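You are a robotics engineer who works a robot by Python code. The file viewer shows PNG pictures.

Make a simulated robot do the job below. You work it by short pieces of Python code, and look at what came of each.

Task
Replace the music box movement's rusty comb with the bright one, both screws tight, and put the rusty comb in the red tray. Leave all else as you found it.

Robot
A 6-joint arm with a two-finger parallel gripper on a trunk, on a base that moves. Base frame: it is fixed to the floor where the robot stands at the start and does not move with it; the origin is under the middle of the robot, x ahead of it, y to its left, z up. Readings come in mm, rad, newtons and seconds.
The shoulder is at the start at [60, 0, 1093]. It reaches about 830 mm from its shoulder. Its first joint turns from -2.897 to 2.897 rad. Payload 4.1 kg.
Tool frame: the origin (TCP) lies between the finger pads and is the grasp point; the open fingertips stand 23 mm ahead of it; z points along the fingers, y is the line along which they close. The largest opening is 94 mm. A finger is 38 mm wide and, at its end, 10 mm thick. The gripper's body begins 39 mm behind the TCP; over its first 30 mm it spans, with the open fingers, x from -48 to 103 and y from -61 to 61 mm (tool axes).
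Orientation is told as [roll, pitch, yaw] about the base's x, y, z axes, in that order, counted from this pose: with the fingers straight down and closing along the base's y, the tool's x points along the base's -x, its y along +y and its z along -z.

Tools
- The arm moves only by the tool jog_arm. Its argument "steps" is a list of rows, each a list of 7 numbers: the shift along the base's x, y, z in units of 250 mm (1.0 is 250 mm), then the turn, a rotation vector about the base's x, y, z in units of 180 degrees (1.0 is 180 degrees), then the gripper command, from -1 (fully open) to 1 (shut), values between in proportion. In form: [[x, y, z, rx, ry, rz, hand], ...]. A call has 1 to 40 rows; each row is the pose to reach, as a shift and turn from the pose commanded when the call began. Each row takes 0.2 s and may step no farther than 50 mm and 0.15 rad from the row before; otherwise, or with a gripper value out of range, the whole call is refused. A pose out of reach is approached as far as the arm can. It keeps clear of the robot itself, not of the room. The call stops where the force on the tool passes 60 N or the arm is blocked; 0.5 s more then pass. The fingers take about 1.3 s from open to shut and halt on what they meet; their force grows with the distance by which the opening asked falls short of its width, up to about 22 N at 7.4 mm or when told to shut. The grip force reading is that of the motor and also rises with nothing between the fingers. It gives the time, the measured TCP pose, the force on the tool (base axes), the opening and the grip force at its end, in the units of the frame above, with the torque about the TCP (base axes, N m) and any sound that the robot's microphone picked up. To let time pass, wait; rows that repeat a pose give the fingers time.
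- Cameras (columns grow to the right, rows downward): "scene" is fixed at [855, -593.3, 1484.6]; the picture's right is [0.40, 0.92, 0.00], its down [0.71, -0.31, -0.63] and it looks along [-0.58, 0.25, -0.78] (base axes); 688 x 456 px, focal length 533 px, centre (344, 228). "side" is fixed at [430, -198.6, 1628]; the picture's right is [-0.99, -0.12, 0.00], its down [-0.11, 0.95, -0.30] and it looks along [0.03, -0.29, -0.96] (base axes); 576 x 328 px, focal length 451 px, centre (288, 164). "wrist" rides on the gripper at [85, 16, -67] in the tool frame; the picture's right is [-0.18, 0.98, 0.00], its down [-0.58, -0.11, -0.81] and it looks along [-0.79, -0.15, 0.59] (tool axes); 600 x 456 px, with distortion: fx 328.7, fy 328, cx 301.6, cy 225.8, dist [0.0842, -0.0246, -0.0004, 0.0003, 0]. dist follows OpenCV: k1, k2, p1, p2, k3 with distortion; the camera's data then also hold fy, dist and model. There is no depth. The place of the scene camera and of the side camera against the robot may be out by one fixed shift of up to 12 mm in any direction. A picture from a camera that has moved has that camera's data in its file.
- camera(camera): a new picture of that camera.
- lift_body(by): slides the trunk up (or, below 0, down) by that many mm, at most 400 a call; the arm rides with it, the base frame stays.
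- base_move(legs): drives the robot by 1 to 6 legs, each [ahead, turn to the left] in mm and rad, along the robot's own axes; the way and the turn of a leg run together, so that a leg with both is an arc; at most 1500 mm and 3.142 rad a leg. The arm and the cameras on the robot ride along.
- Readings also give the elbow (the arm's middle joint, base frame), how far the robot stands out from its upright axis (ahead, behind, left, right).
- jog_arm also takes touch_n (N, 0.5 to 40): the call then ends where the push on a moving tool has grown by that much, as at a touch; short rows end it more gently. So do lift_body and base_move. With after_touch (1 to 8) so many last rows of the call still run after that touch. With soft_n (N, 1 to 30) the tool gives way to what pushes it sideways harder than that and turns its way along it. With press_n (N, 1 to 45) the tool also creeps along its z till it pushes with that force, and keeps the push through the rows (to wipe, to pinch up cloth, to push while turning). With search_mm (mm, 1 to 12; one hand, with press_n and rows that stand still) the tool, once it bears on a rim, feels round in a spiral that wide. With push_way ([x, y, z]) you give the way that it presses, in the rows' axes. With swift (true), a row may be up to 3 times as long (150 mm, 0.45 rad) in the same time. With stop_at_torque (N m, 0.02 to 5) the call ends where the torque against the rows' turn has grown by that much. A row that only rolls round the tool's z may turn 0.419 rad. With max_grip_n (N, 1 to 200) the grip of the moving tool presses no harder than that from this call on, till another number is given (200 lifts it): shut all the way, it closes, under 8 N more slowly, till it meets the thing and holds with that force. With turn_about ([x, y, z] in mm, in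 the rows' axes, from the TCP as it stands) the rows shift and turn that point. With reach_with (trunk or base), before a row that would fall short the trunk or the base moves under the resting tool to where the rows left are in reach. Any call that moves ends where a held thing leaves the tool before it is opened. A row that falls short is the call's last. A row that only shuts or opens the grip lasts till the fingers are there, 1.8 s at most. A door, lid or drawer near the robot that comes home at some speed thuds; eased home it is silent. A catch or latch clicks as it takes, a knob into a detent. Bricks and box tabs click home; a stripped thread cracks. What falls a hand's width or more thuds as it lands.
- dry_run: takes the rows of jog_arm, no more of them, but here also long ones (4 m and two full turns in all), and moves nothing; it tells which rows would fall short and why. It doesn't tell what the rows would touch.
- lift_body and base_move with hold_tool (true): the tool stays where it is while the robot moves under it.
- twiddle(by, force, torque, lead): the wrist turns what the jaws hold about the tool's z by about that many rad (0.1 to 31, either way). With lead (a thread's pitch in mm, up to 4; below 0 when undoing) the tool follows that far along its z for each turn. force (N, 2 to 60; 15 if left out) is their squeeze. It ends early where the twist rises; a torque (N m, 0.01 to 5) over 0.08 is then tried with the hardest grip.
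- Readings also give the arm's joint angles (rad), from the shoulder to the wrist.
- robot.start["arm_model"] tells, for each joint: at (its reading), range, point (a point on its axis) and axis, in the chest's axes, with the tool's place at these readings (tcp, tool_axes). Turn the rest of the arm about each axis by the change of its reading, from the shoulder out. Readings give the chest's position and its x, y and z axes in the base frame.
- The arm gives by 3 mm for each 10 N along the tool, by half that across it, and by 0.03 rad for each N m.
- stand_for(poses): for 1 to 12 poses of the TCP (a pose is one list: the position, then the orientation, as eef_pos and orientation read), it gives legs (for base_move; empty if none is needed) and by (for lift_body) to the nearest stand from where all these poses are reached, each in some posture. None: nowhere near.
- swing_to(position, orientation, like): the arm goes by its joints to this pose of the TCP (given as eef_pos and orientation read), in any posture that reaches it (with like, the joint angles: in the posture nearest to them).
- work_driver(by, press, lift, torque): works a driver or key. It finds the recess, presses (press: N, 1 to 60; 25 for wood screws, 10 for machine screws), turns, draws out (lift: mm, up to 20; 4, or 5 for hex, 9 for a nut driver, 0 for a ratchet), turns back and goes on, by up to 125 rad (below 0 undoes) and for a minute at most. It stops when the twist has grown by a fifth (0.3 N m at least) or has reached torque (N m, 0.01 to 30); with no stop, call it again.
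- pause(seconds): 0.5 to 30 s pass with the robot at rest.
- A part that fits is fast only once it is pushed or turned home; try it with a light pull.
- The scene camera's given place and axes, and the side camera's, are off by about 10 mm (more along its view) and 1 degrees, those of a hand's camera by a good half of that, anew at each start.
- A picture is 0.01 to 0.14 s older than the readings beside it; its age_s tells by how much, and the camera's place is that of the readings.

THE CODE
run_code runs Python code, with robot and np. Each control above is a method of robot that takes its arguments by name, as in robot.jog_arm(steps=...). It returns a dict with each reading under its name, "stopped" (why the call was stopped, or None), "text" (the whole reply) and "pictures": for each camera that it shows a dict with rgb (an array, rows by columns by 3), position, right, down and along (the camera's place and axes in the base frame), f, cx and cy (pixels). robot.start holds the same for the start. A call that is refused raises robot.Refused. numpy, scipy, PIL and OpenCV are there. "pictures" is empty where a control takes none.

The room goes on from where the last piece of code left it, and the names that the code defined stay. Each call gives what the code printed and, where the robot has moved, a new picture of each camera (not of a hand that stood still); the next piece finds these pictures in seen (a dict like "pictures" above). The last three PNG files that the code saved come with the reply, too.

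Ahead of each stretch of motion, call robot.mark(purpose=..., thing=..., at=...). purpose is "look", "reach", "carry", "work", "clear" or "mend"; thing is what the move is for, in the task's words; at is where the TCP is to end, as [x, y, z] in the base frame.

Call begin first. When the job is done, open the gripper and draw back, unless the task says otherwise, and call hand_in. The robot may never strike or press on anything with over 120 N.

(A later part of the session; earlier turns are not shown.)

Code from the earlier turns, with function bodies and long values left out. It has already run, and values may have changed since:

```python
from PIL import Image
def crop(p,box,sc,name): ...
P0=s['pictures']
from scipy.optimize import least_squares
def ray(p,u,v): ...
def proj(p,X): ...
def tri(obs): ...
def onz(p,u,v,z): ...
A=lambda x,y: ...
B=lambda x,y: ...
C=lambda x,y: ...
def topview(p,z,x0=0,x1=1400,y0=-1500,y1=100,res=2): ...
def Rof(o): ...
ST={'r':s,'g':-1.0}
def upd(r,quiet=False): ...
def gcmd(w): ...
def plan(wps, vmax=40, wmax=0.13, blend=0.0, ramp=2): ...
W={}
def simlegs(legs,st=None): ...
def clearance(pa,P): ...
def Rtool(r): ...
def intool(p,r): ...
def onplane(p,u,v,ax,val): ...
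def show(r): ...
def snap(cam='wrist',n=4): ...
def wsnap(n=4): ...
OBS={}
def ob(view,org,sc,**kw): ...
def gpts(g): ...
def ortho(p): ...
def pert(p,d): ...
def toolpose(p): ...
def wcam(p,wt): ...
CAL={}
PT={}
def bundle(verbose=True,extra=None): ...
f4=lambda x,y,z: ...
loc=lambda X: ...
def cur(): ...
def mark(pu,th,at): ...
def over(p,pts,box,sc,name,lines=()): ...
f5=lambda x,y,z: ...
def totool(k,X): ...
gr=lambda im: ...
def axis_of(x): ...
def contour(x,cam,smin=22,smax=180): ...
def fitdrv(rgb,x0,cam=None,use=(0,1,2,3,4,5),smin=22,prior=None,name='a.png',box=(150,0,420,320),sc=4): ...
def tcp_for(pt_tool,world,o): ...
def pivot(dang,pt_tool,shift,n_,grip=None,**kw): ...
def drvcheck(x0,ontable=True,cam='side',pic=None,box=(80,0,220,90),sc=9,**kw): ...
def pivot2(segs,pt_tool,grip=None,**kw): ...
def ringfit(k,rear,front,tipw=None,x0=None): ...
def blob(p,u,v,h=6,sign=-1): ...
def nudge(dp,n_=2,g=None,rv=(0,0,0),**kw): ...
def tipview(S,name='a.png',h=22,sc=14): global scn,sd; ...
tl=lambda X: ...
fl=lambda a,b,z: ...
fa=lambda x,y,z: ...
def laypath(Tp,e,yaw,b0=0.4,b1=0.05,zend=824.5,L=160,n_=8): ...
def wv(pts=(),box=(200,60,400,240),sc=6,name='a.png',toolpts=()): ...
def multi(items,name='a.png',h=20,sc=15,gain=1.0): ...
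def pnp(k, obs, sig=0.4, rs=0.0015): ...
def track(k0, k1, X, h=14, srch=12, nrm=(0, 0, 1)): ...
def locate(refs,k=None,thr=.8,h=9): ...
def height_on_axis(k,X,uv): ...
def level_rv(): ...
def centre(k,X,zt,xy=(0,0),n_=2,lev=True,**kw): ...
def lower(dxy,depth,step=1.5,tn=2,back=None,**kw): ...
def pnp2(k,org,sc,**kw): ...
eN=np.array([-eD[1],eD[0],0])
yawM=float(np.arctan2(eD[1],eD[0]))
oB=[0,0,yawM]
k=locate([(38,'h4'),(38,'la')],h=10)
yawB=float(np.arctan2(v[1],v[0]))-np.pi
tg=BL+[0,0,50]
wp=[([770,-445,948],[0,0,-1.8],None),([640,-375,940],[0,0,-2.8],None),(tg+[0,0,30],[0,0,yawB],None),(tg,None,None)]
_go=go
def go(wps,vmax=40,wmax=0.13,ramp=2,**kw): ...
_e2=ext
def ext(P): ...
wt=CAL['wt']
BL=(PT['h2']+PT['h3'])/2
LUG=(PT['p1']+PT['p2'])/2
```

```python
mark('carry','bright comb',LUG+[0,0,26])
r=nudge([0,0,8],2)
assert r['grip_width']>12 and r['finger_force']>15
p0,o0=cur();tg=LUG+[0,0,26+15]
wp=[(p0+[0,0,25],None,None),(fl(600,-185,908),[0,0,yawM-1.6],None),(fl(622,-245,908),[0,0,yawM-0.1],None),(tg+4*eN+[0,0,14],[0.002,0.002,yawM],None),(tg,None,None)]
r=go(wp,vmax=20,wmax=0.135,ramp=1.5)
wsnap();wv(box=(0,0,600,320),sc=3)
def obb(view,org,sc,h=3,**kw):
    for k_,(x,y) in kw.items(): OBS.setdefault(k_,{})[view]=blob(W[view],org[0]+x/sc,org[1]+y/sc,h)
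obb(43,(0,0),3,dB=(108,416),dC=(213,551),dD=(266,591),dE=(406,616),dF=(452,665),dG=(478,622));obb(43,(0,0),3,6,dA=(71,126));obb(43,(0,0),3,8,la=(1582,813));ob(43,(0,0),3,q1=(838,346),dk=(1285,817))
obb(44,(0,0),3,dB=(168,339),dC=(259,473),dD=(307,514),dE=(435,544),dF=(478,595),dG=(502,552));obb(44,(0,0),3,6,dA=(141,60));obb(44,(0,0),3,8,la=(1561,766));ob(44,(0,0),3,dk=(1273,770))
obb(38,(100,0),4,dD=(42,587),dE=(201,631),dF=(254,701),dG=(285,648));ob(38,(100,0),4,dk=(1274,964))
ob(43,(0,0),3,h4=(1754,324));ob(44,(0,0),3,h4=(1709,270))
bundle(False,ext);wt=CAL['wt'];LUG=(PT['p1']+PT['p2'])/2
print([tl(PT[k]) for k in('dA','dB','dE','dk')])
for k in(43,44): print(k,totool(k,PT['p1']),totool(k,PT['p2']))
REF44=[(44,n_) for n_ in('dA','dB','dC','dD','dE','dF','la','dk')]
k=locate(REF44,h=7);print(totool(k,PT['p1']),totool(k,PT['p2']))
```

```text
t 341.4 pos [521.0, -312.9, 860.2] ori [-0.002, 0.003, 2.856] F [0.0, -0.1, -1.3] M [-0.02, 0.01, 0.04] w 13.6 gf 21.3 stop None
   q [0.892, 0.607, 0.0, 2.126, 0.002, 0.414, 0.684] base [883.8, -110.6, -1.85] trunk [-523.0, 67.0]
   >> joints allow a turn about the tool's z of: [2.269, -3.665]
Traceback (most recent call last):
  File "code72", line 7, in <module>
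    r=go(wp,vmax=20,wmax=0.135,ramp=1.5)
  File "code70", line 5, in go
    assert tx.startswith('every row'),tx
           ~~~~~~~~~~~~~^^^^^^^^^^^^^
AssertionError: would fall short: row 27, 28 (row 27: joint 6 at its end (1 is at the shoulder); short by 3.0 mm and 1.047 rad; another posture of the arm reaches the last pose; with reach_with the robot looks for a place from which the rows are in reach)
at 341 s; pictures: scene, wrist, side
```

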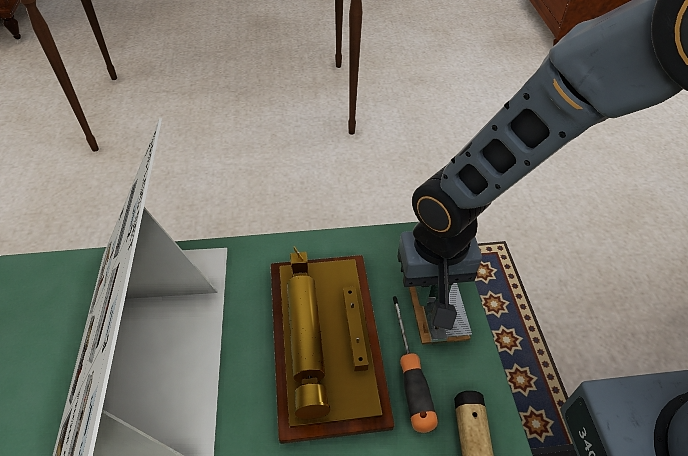

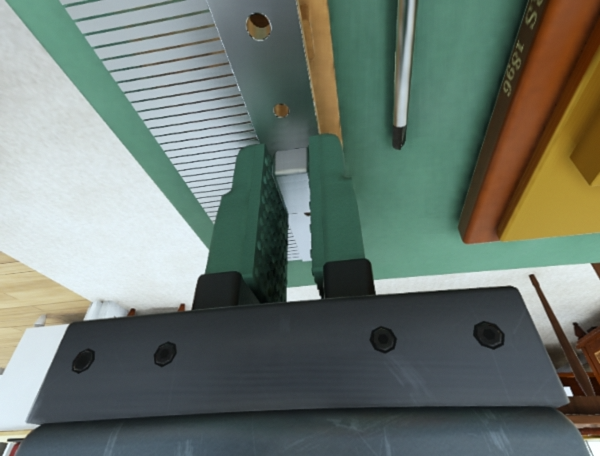

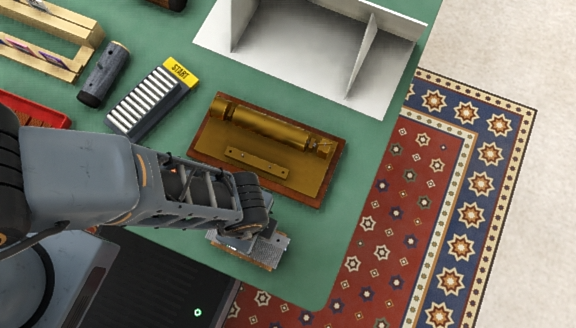

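```python
_plan=plan
def plan(*a,**k):
    rows=_plan(*a,**k);prev=np.zeros(3)
    for q in rows:
        v=np.array(q[3:6]);m=np.linalg.norm(v)
        if m>.5:
            alt=v*(1-2/m)
            if np.linalg.norm(alt-prev)<np.linalg.norm(v-prev): v=alt
        q[3:6]=[float(x) for x in v];prev=v
    return rows
try: r=go(wp,vmax=20,wmax=0.135,ramp=1.5)
except (AssertionError,robot.Refused) as e:
    print('retry',e);wp[3]=(tg+6*eN+[0,0,14],[0.002,0.002,yawM-0.025],None);wp[4]=(tg+3*eN,None,None)
    r=go(wp,vmax=20,wmax=0.135,ramp=1.5)
wsnap();wv(box=(0,0,600,320),sc=3)
def obb(view,org,sc,h=3,**kw):
    for k_,(x,y) in kw.items(): OBS.setdefault(k_,{})[view]=blob(W[view],org[0]+x/sc,org[1]+y/sc,h)
obb(43,(0,0),3,dB=(108,416),dC=(213,551),dD=(266,591),dE=(406,616),dF=(452,665),dG=(478,622));obb(43,(0,0),3,6,dA=(71,126));obb(43,(0,0),3,8,la=(1582,813));ob(43,(0,0),3,q1=(838,346),dk=(1285,817))
obb(44,(0,0),3,dB=(168,339),dC=(259,473),dD=(307,514),dE=(435,544),dF=(478,595),dG=(502,552));obb(44,(0,0),3,6,dA=(141,60));obb(44,(0,0),3,8,la=(1561,766));ob(44,(0,0),3,dk=(1273,770))
obb(38,(100,0),4,dD=(42,587),dE=(201,631),dF=(254,701),dG=(285,648));ob(38,(100,0),4,dk=(1274,964))
ob(43,(0,0),3,h4=(1754,324));ob(44,(0,0),3,h4=(1709,270))
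bundle(False,ext);wt=CAL['wt'];LUG=(PT['p1']+PT['p2'])/2
print([tl(PT[k]) for k in('dA','dB','dE','dk')])
for k in(43,44): print(k,totool(k,PT['p1']),totool(k,PT['p2']))
REF44=[(44,n_) for n_ in('dA','dB','dC','dD','dE','dF','la','dk')]
k=locate(REF44,h=7);print(totool(k,PT['p1']),totool(k,PT['p2']))
```

```text
t 347.3 pos [527.5, -429.5, 890.2] ori [-0.001, -0.002, -0.278] F [-0.2, 0.3, -3.2] M [0.04, -0.02, 0.01] w 13.6 gf 21.7 stop None
   q [0.63, 0.627, 0.0, 1.929, 0.003, 0.586, -2.204] base [883.8, -110.6, -1.85] trunk [-523.0, 67.0]
   >> joints allow a turn about the tool's z of: [5.236, -0.698]
W 50
cam-tool [ 528.19 -428.82  888.1 ] [0.0008, 0.0001, -0.2758]
[array([ 560.14, -313.87,  871.07]), array([ 582.81, -333.69,  868.74]), array([ 615.7 , -327.57,  865.53]), array([ 754.6 , -203.98,  831.32])]
43 [27.01  0.05 26.04] [-26.77   0.27  25.76]
44 [26.89  0.03 38.17] [-26.88   0.29  37.95]
dA [56.61 17.41] 0.97; dB [ 61.4  110.89] 0.99; dC [ 90.39 154.87] 0.99; dD [105.89 168.17] 0.99; dE [147.82 178.07] 0.99; dF [161.14 194.84] 0.99; la [517.7  252.39] 1.0; dk [422.64 253.98] 0.99; pnp [-0.23 -1.36  1.4 ] [ 0.04 -0.07 -0.02] res [ 0.14  0.28 -0.07 -0.28 -0.07  0.01 -0.06  0.09 -0.35 -0.22  0.15 -0.11  0.06  0.19  0.22  0.12]
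[25.95 -0.34 40.62] [-27.83  -0.09  40.64]
at 347 s; pictures: scene, wrist, side, a.png
```

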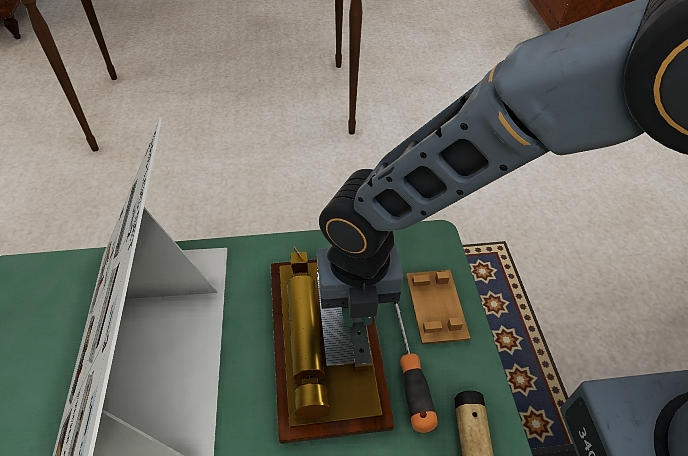

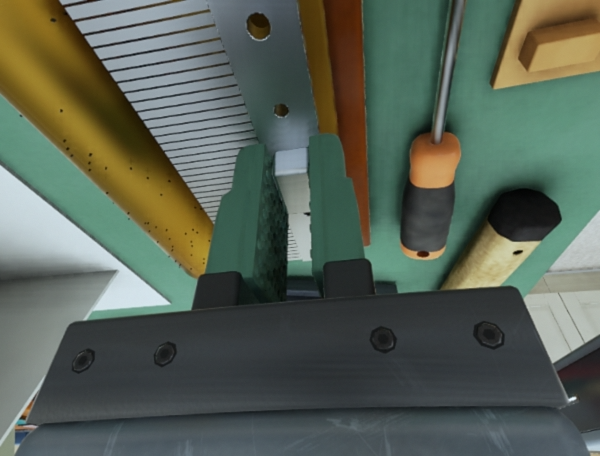

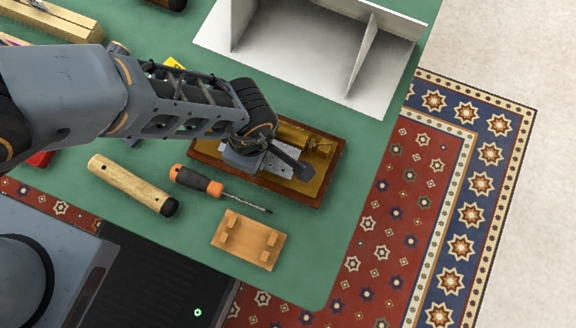

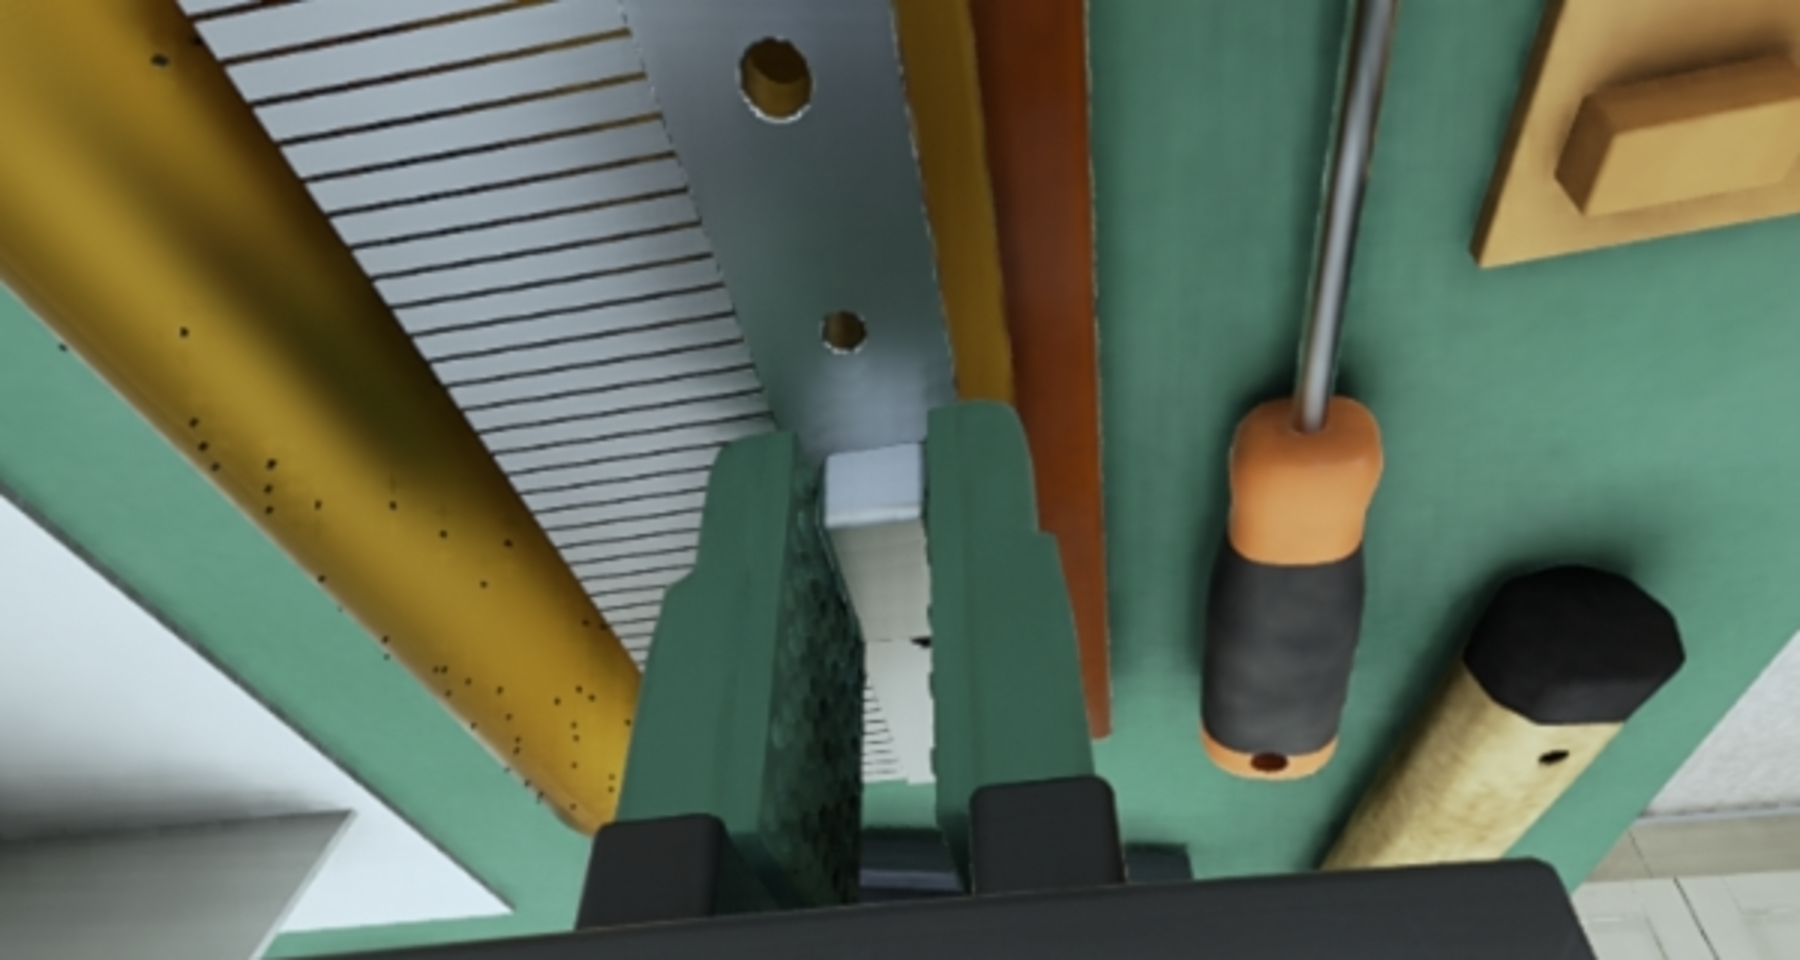

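```python
def inhand(uv):
    xs=np.array([51.8,26.88,-26.88])
    so=least_squares(lambda x:np.r_[(proj(wt,np.c_[xs+x[0],x[1]+xs*x[3],x[2]+xs*x[4]])-np.array(uv)/3).ravel()/.3,(x[4]-.003)/.003],[0,0,26,0,0]);print(so.x.round(4).tolist(),so.fun);return so.x
xr=inhand([(775,88),(843,338),(925,646)]);xb=inhand([(777,80),(844,331),(924,639)])
q=totool(50,LUG);R,t=toolpose(W[50]);dxy=R@np.array([q[0]-xb[0],q[1]-xb[1],0]);dxy[2]=0;print(q,dxy)
r=lower(dxy*.85,q[2]-xb[2]+3,step=1.3,tn=3);wsnap()
k=locate([(43,n_) for _,n_ in REF44],h=7);print(totool(k,LUG),xb[:3])
wv(box=(0,0,600,320),sc=3)
```

```text
[0.0919, 0.325, 25.1521, 0.0042, 0.0046] [ 0.17 -0.66 -0.31  1.5   0.14 -0.93  0.55]
[0.1689, 0.3029, 26.3804, 0.0072, 0.0039] [ 0.35 -0.42 -0.63  0.91  0.28 -0.55  0.29]
[-0.94 -0.22 40.63] [ 0.93 -0.8   0.  ]
t 349.1 pos [530.5, -431.9, 884.7] ori [0.0, -0.002, -0.28] F [-0.3, 0.1, -2.5] M [-0.01, -0.01, 0.06] w 13.6 gf 22.4 stop stopped in row 6: the force on the tool changed by as much as was asked; the commanded pose now lies on the row's line, as far along as the tool got
   q [0.623, 0.637, 0.0, 1.932, 0.003, 0.574, -2.197] base [883.8, -110.6, -1.85] trunk [-523.0, 67.0]
   >> joints allow a turn about the tool's z of: [5.061, -0.698] | stopped in row 6: the force on the tool changed by as much as was asked; the commanded pose now lies on the row's line, as far along as the tool got
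W 51
dA [37.6  16.82] 0.98; dB [ 48.49 112.78] 0.96; dC [ 80.71 158.39] 0.98; dD [ 97.3  172.52] 0.99; dE [141.55 181.93] 0.98; dF [156.25 199.52] 0.95; la [523.83 256.15] 1.0; dk [426.29 257.69] 0.99; pnp [-0.53  0.75  0.3 ] [-0.18  0.02 -0.18] res [ 0.99 -1.09 -0.14  0.68 -0.19  0.68 -0.19  0.24 -0.5   0.31 -0.41 -0.14 -0.11 -0.18 -0.2  -0.28]
[ 1.57 -0.04 36.04] [ 0.17  0.3  26.38]
cam-tool [ 531.06 -431.19  884.57] [0.0018, -0.0022, -0.2783]
at 349 s; pictures: scene, wrist, side, a.png
```

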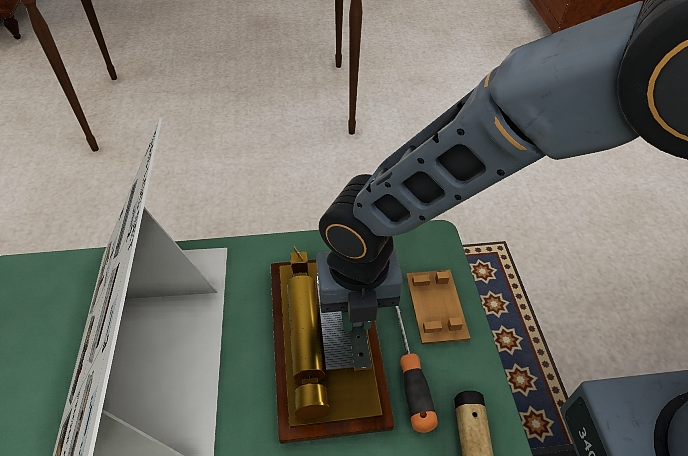

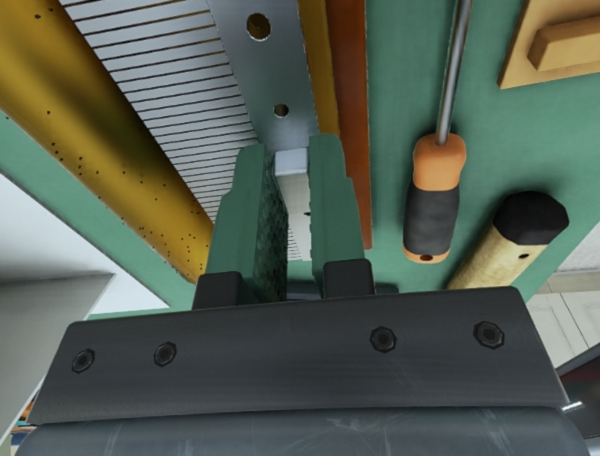

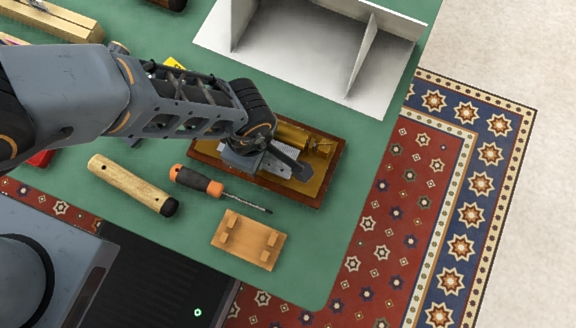

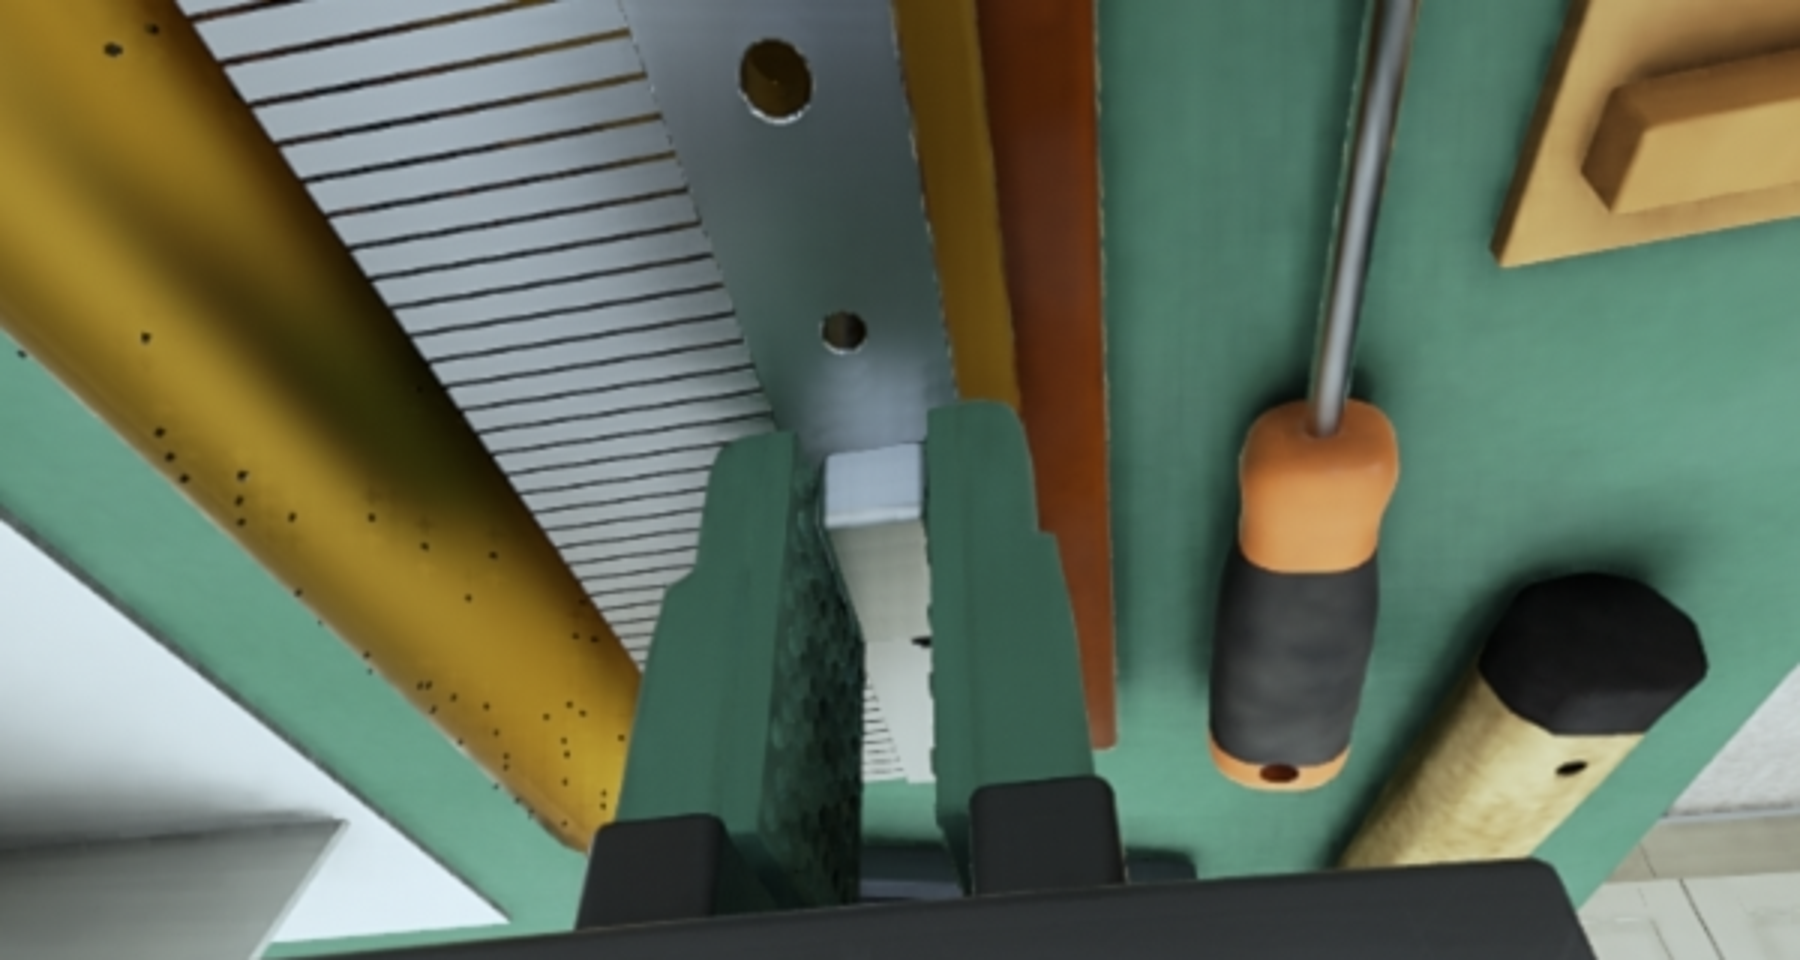

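```python
k=locate(REF44,h=7);q=totool(k,LUG);print(totool(k,PT['p1']),totool(k,PT['p2']))
R,t=toolpose(W[k]);dxy=R@np.array([q[0]-xb[0],q[1]-xb[1],0]);dxy[2]=0;print(dxy)
r=nudge(dxy*.8,1);wsnap()
k=locate(REF44,h=7);print(totool(k,PT['p1']),totool(k,PT['p2']))
```

```text
dA [40.85 13.57] 0.8; dB [ 48.49 112.53] 0.98; dC [ 80.46 158.39] 0.99; dD [ 97.3  172.27] 0.99; dE [141.55 181.93] 0.99; dF [156.25 199.27] 0.99; la [523.83 256.15] 1.0; dk [426.04 257.69] 1.0; pnp [-0.61 -0.46  0.26] [0.01 0.04 0.04] res [-0.8  -0.04  0.39 -0.12  0.47  0.12  0.25  0.06  0.09  0.03  0.12 -0.03 -0.37  0.07  0.07  0.01]
[28.65  0.34 35.8 ] [-25.13   0.66  35.84]
[-1.48  0.62  0.  ]
t 349.6 pos [528.4, -430.2, 885.4] ori [-0.001, -0.002, -0.28] F [-0.1, 0.2, -2.2] M [-0.01, -0.04, -0.05] w 13.6 gf 22.6 stop None
   q [0.628, 0.639, 0.0, 1.927, 0.003, 0.576, -2.203] base [883.8, -110.6, -1.85] trunk [-523.0, 67.0]
   >> joints allow a turn about the tool's z of: [5.061, -0.698]
W 52
dA [47.54 20.97] 0.85; dB [ 54.01 116.99] 0.98; dC [ 84.98 161.76] 0.99; dD [101.39 175.36] 0.99; dE [144.5  184.31] 1.0; dF [158.82 201.37] 0.99; la [522.61 257.07] 1.0; dk [425.64 258.59] 0.99; pnp [-0.27  0.68 -0.52] [0.05 0.01 0.07] res [-0.33  0.25  0.21 -0.24  0.12 -0.1  -0.07 -0.19  0.05  0.15  0.12  0.03 -0.05  0.02  0.22 -0.03]
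[27.01  0.39 36.09] [-26.77   0.71  36.11]
at 350 s; pictures: scene, wrist, side
```

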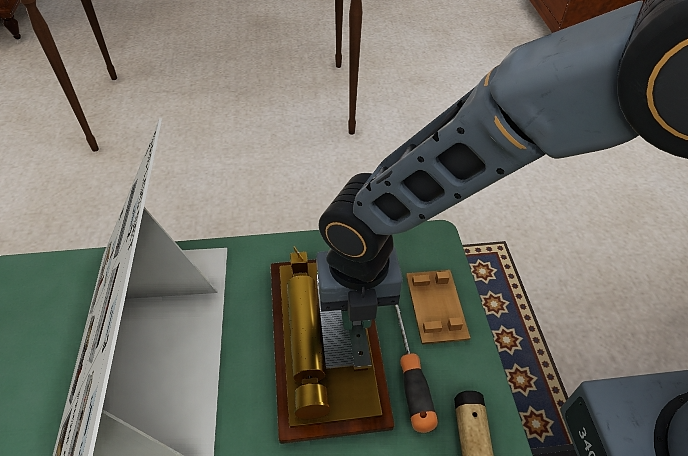

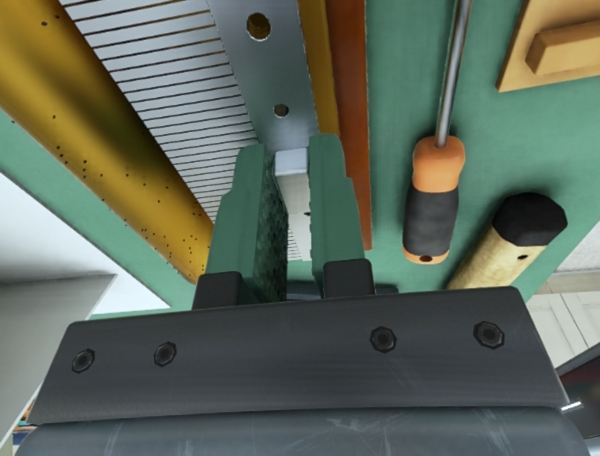

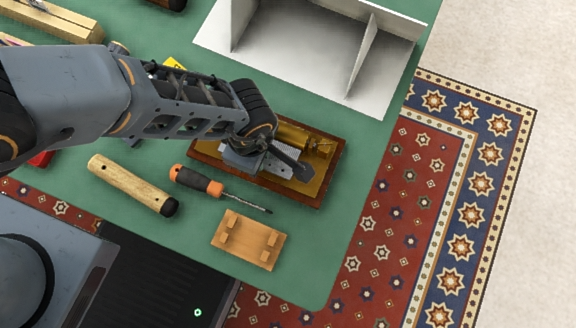

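```python
r=lower(np.zeros(3),13,step=1.1,tn=6);wsnap()
k=locate([(43,n_) for _,n_ in REF44],h=7);print(totool(k,LUG),xb[:3])
wv(box=(0,0,600,320),sc=3)
```

```text
t 352.2 pos [527.5, -430.8, 875.7] ori [-0.001, -0.002, -0.28] F [1.0, -0.4, -2.3] M [0.0, 0.02, 0.02] w 13.6 gf 21.8 stop stopped in row 10: the force on the tool changed by as much as was asked; the commanded pose now lies on the row's line, as far along as the tool got
   q [0.628, 0.661, 0.0, 1.925, 0.005, 0.557, -2.203] base [883.8, -110.6, -1.85] trunk [-523.0, 67.0]
   >> joints allow a turn about the tool's z of: [5.236, -0.698] | stopped in row 10: the force on the tool changed by as much as was asked; the commanded pose now lies on the row's line, as far along as the tool got
W 53
dA [27.53 43.43] 0.99; dB [ 39.72 139.03] 0.99; dC [ 73.92 182.9 ] 0.99; dD [ 91.63 196.05] 0.99; dE [137.41 203.89] 0.99; dF [152.71 220.32] 0.99; la [528.24 269.4 ] 0.99; dk [428.66 270.43] 0.99; pnp [-0.81  0.96  0.5 ] [0.01 0.02 0.05] res [ 0.07  0.21 -0.08 -0.28  0.01 -0.07 -0.23 -0.02  0.    0.08  0.08  0.12  0.03 -0.07  0.27 -0.13]
[-0.13  0.44 26.72] [ 0.17  0.3  26.38]
cam-tool [ 529.43 -432.01  875.21] [0.0007, -0.0024, -0.2789]
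at 352 s; pictures: scene, wrist, side, a.png
```

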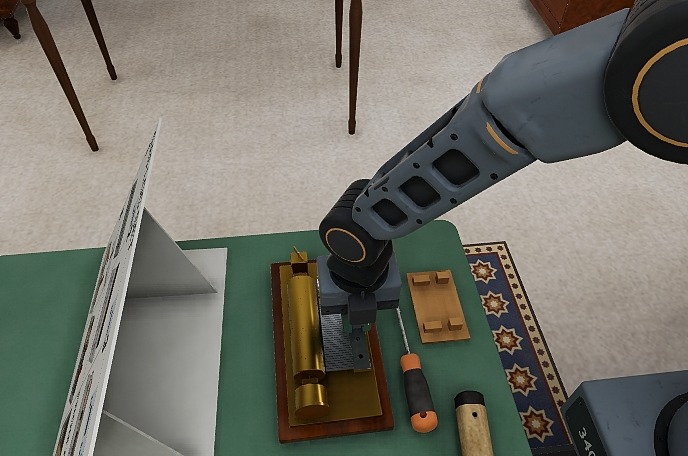

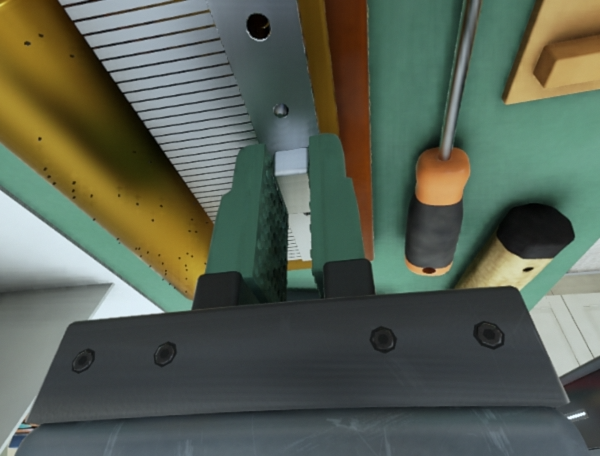

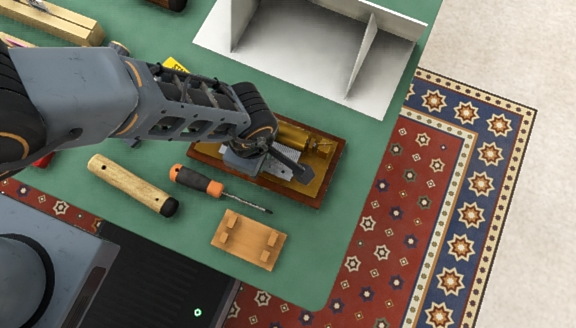

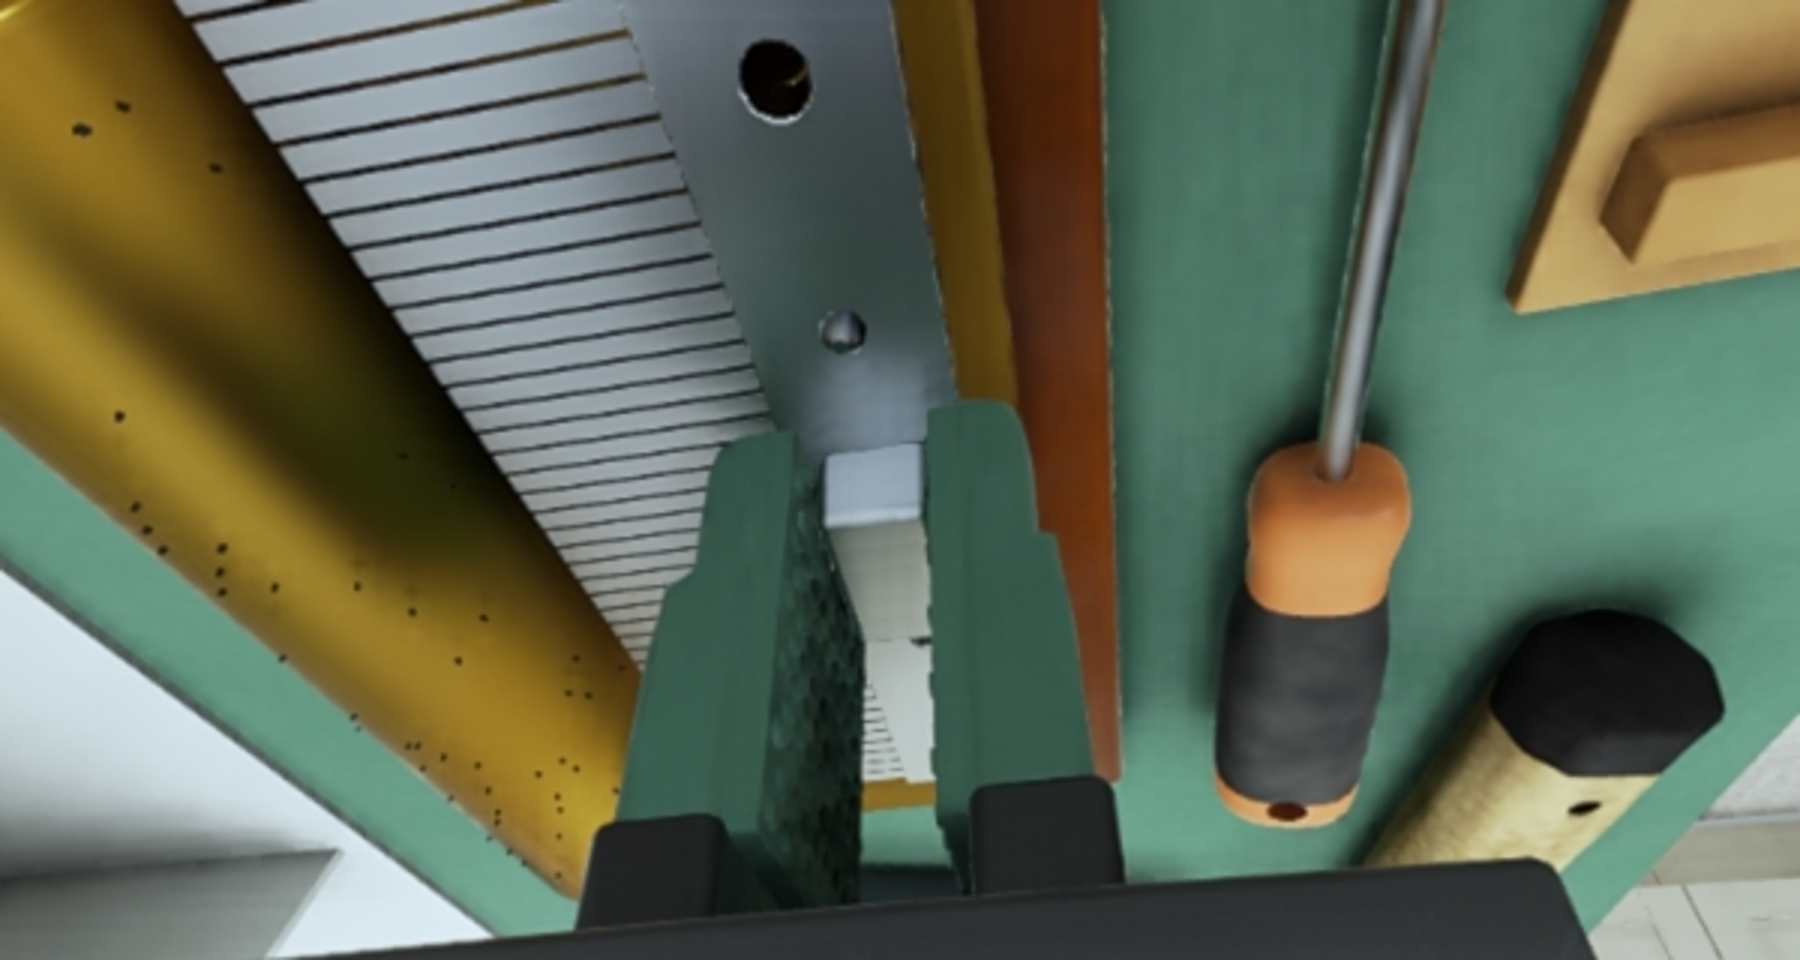

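```python
p0,o0=cur();mark('clear','bright comb',p0+[0,0,25])
ST['g']=gcmd(25)
r=upd(robot.jog_arm(steps=[[0,0,-1/250,0,0,0,1.0],[0,0,-1/250,0,0,0,ST['g']],[0,0,10/250,0,0,0,ST['g']],[0,0,24/250,0,0,0,ST['g']]]))
wsnap();k=locate([(38,n_) for n_ in('dD','dE','dF','dG','la','dk')],h=7)
over({**CAL[k],'rgb':W[k]['rgb']},[PT['p1'],PT['p2'],PT['o2']],(100,0,500,300),4,'a.png')
scn=snap('scene')
Image.fromarray(np.hstack([P0['scene']['rgb'][270:390,300:400],scn['rgb'][270:390,300:400]])).resize((1600,960),Image.BICUBIC).save('b.png')
```

```text
t 353.9 pos [528.7, -429.7, 900.7] ori [0.0, -0.002, -0.28] F [0.0, 0.9, -0.5] M [0.02, -0.01, 0.03] w 24.6 gf 0.1 stop None
   q [0.63, 0.6, 0.0, 1.934, 0.003, 0.609, -2.206] base [883.8, -110.6, -1.85] trunk [-523.0, 67.0]
   >> joints allow a turn about the tool's z of: [5.236, -0.698]
W 54
dD [113.01 148.82] 0.99; dE [152.29 159.26] 1.0; dF [165.26 176.45] 0.98; dG [172.79 163.14] 0.98; la [511.45 239.65] 0.99; dk [418.83 241.75] 1.0; pnp [-0.05  0.45 -0.45] [ 0.03 -0.05 -0.05] res [ 0.06 -0.15 -0.06 -0.04  0.03 -0.11  0.01  0.12 -0.13  0.23  0.1   0.08]
at 354 s; pictures: scene, wrist, side, a.png, b.png
```

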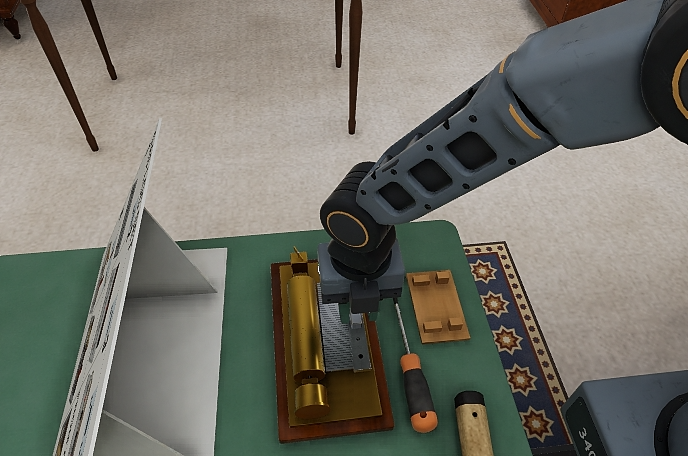

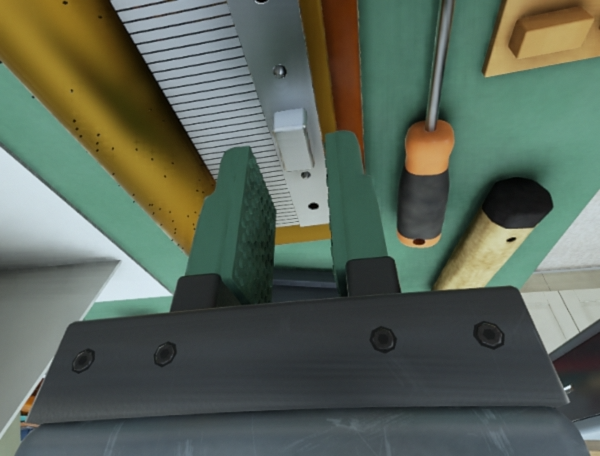

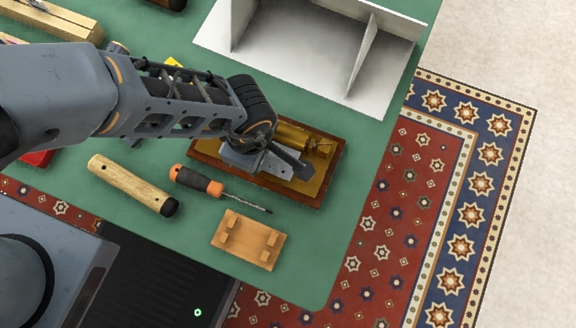

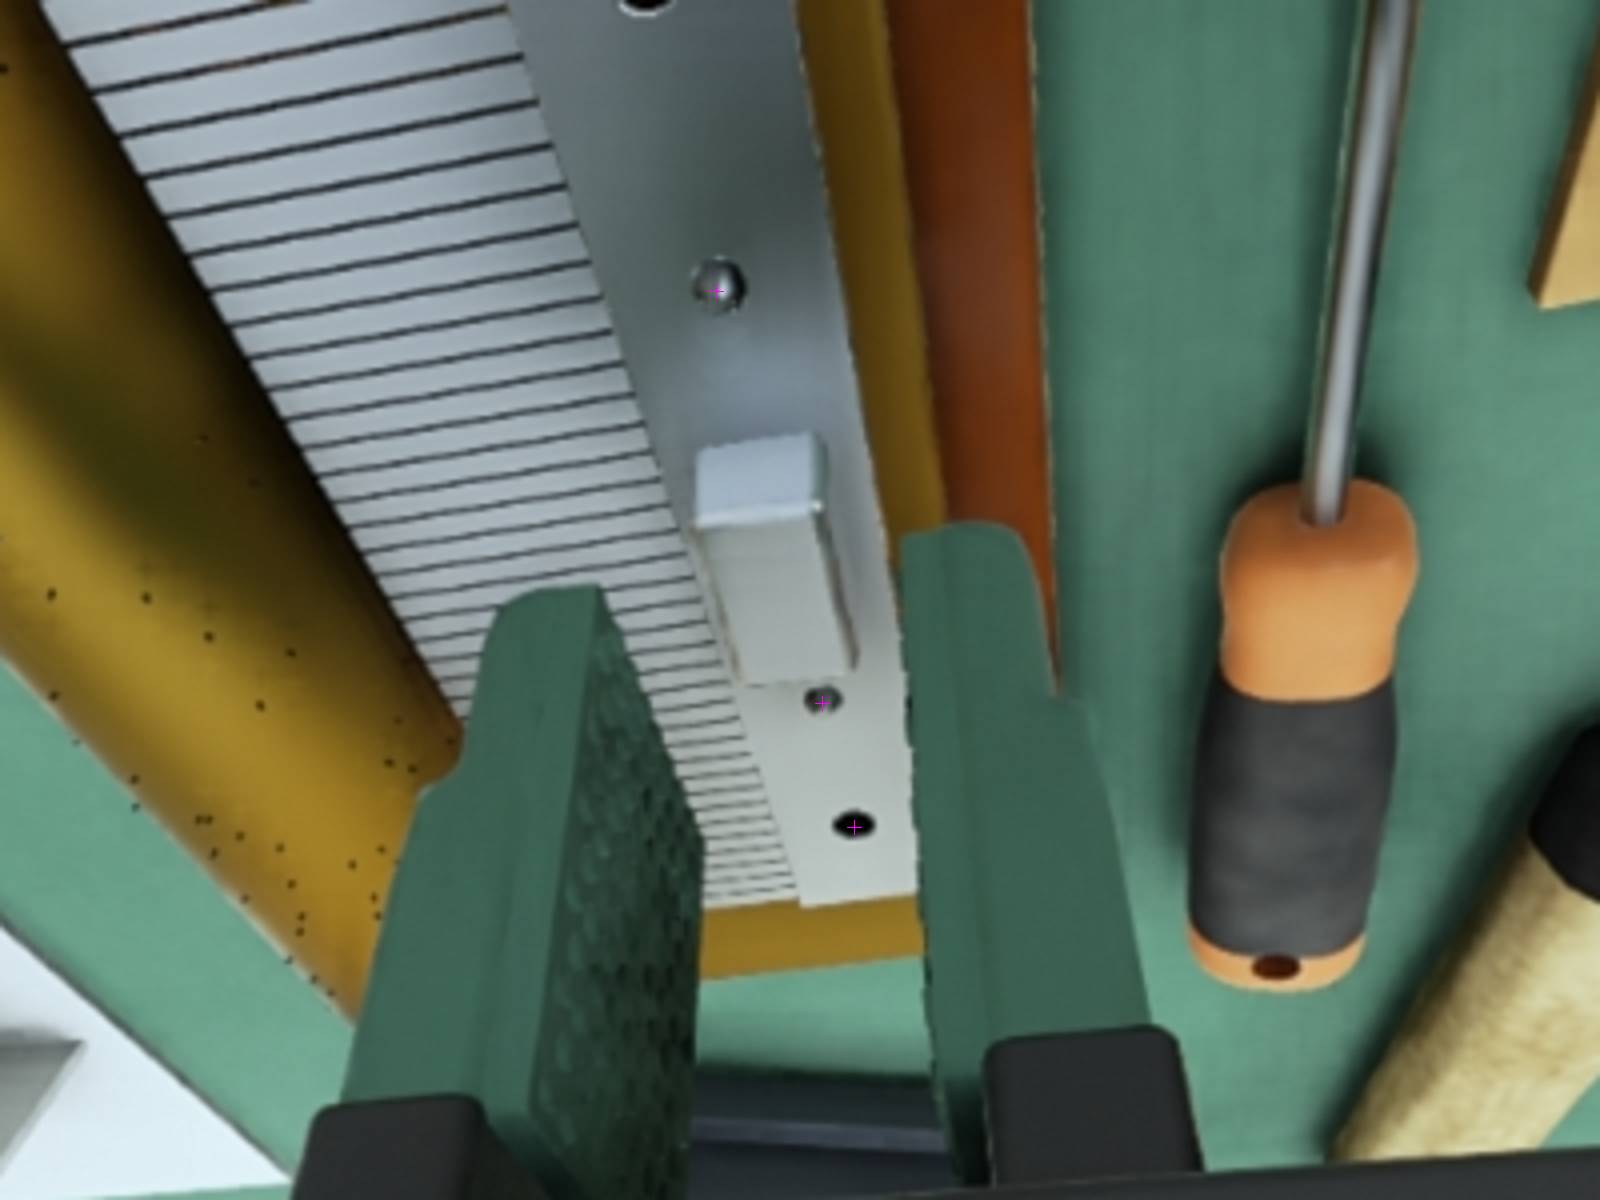

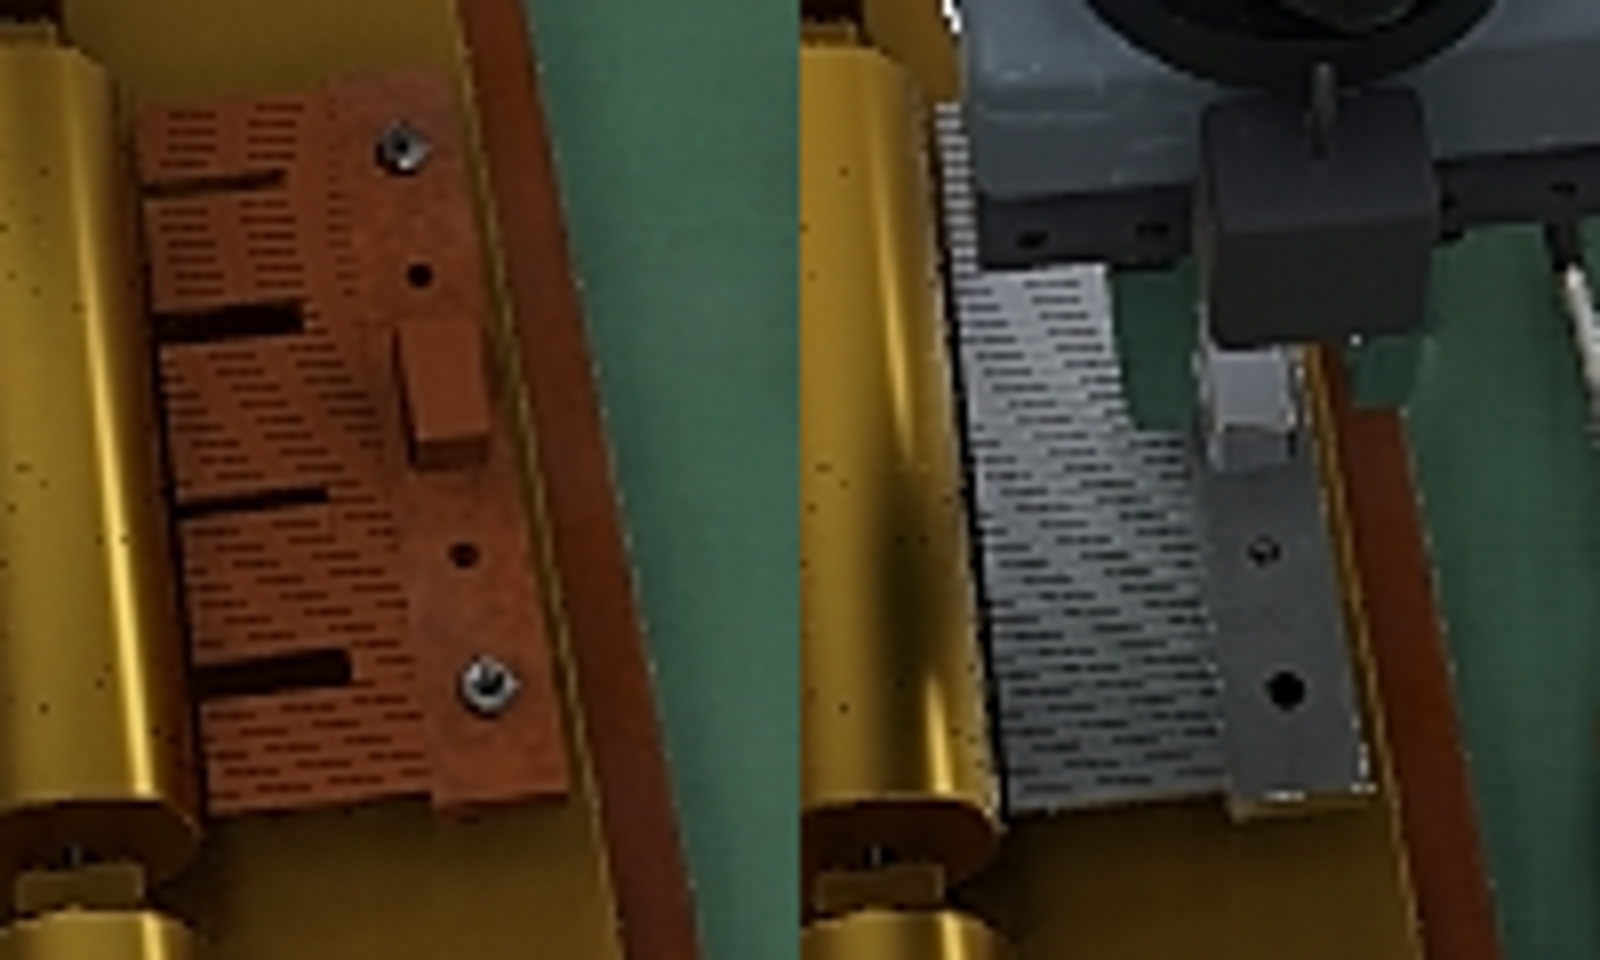

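```python
p0,o0=cur();tg=PT['b2']+[0,0,42]
mark('reach','screw',PT['b2']+[0,0,25.5])
r=go([(p0+[40,-10,35],None,None),(tg+[-50,5,65],oB,gcmd(16)),(tg+[0,0,25],None,None),(tg,None,None)],vmax=42,ramp=2)
wsnap();k=locate([(35,n_) for n_ in('bc3','bc2','bc4')],h=8);print(totool(k,PT['b2']))
wv(box=(180,50,420,230),sc=6)
```

```text
t 358.3 pos [1180.0, -482.4, 853.9] ori [0.0, 0.006, -0.271] F [-0.3, 0.3, -0.6] M [0.01, 0.01, -0.01] w 15.6 gf 0.1 stop None
   q [-1.061, 0.75, 0.0, 1.843, -0.005, 0.553, -0.513] base [883.8, -110.6, -1.85] trunk [-523.0, 67.0]
   >> joints allow a turn about the tool's z of: [3.491, -2.443]
W 55
Traceback (most recent call last):
  File "code78", line 5, in <module>
    wsnap();k=locate([(35,n_) for n_ in('bc3','bc2','bc4')],h=8);print(totool(k,PT['b2']))
              ~~~~~~^^^^^^^^^^^^^^^^^^^^^^^^^^^^^^^^^^^^^^^^^^^^
  File "code49", line 7, in locate
    uv,sc_=track(k0,k,X,h=h);print(n_,uv,round(sc_,2),end='; ')
           ~~~~~^^^^^^^^^^^^
  File "code47", line 11, in track
    c0=CAL[k0];c1=wcam(W[k1],CAL['wt']);X=np.array(X,float);u1=proj(c1,X);up=4
       ~~~^^^^
KeyError: 35
at 358 s; pictures: scene, wrist, side
```

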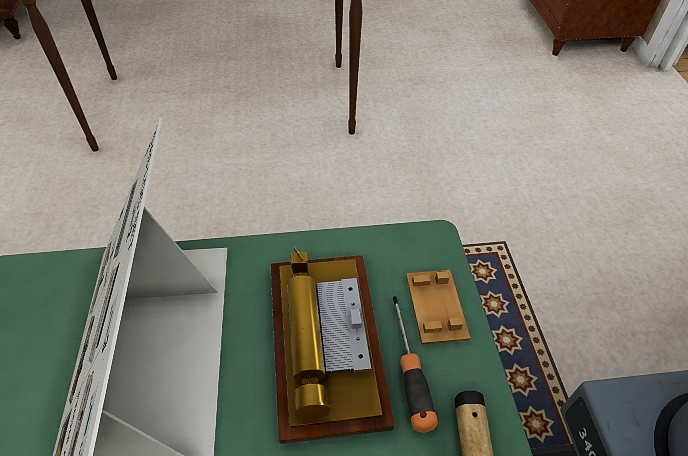

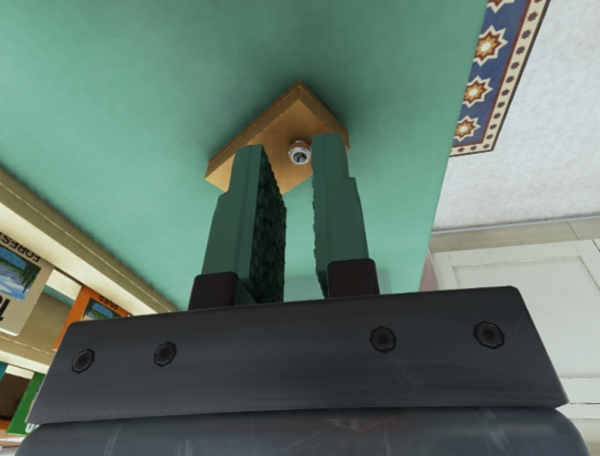

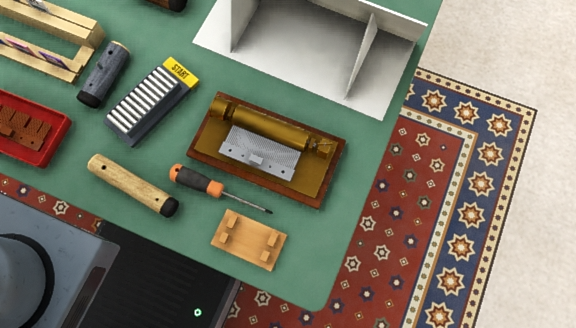

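```python
wv(box=(180,50,420,230),sc=6)
```

```text
cam-tool [1180.15 -481.02  852.48] [0.0024, 0.0071, -0.271]
at 358 s; pictures: a.png
```

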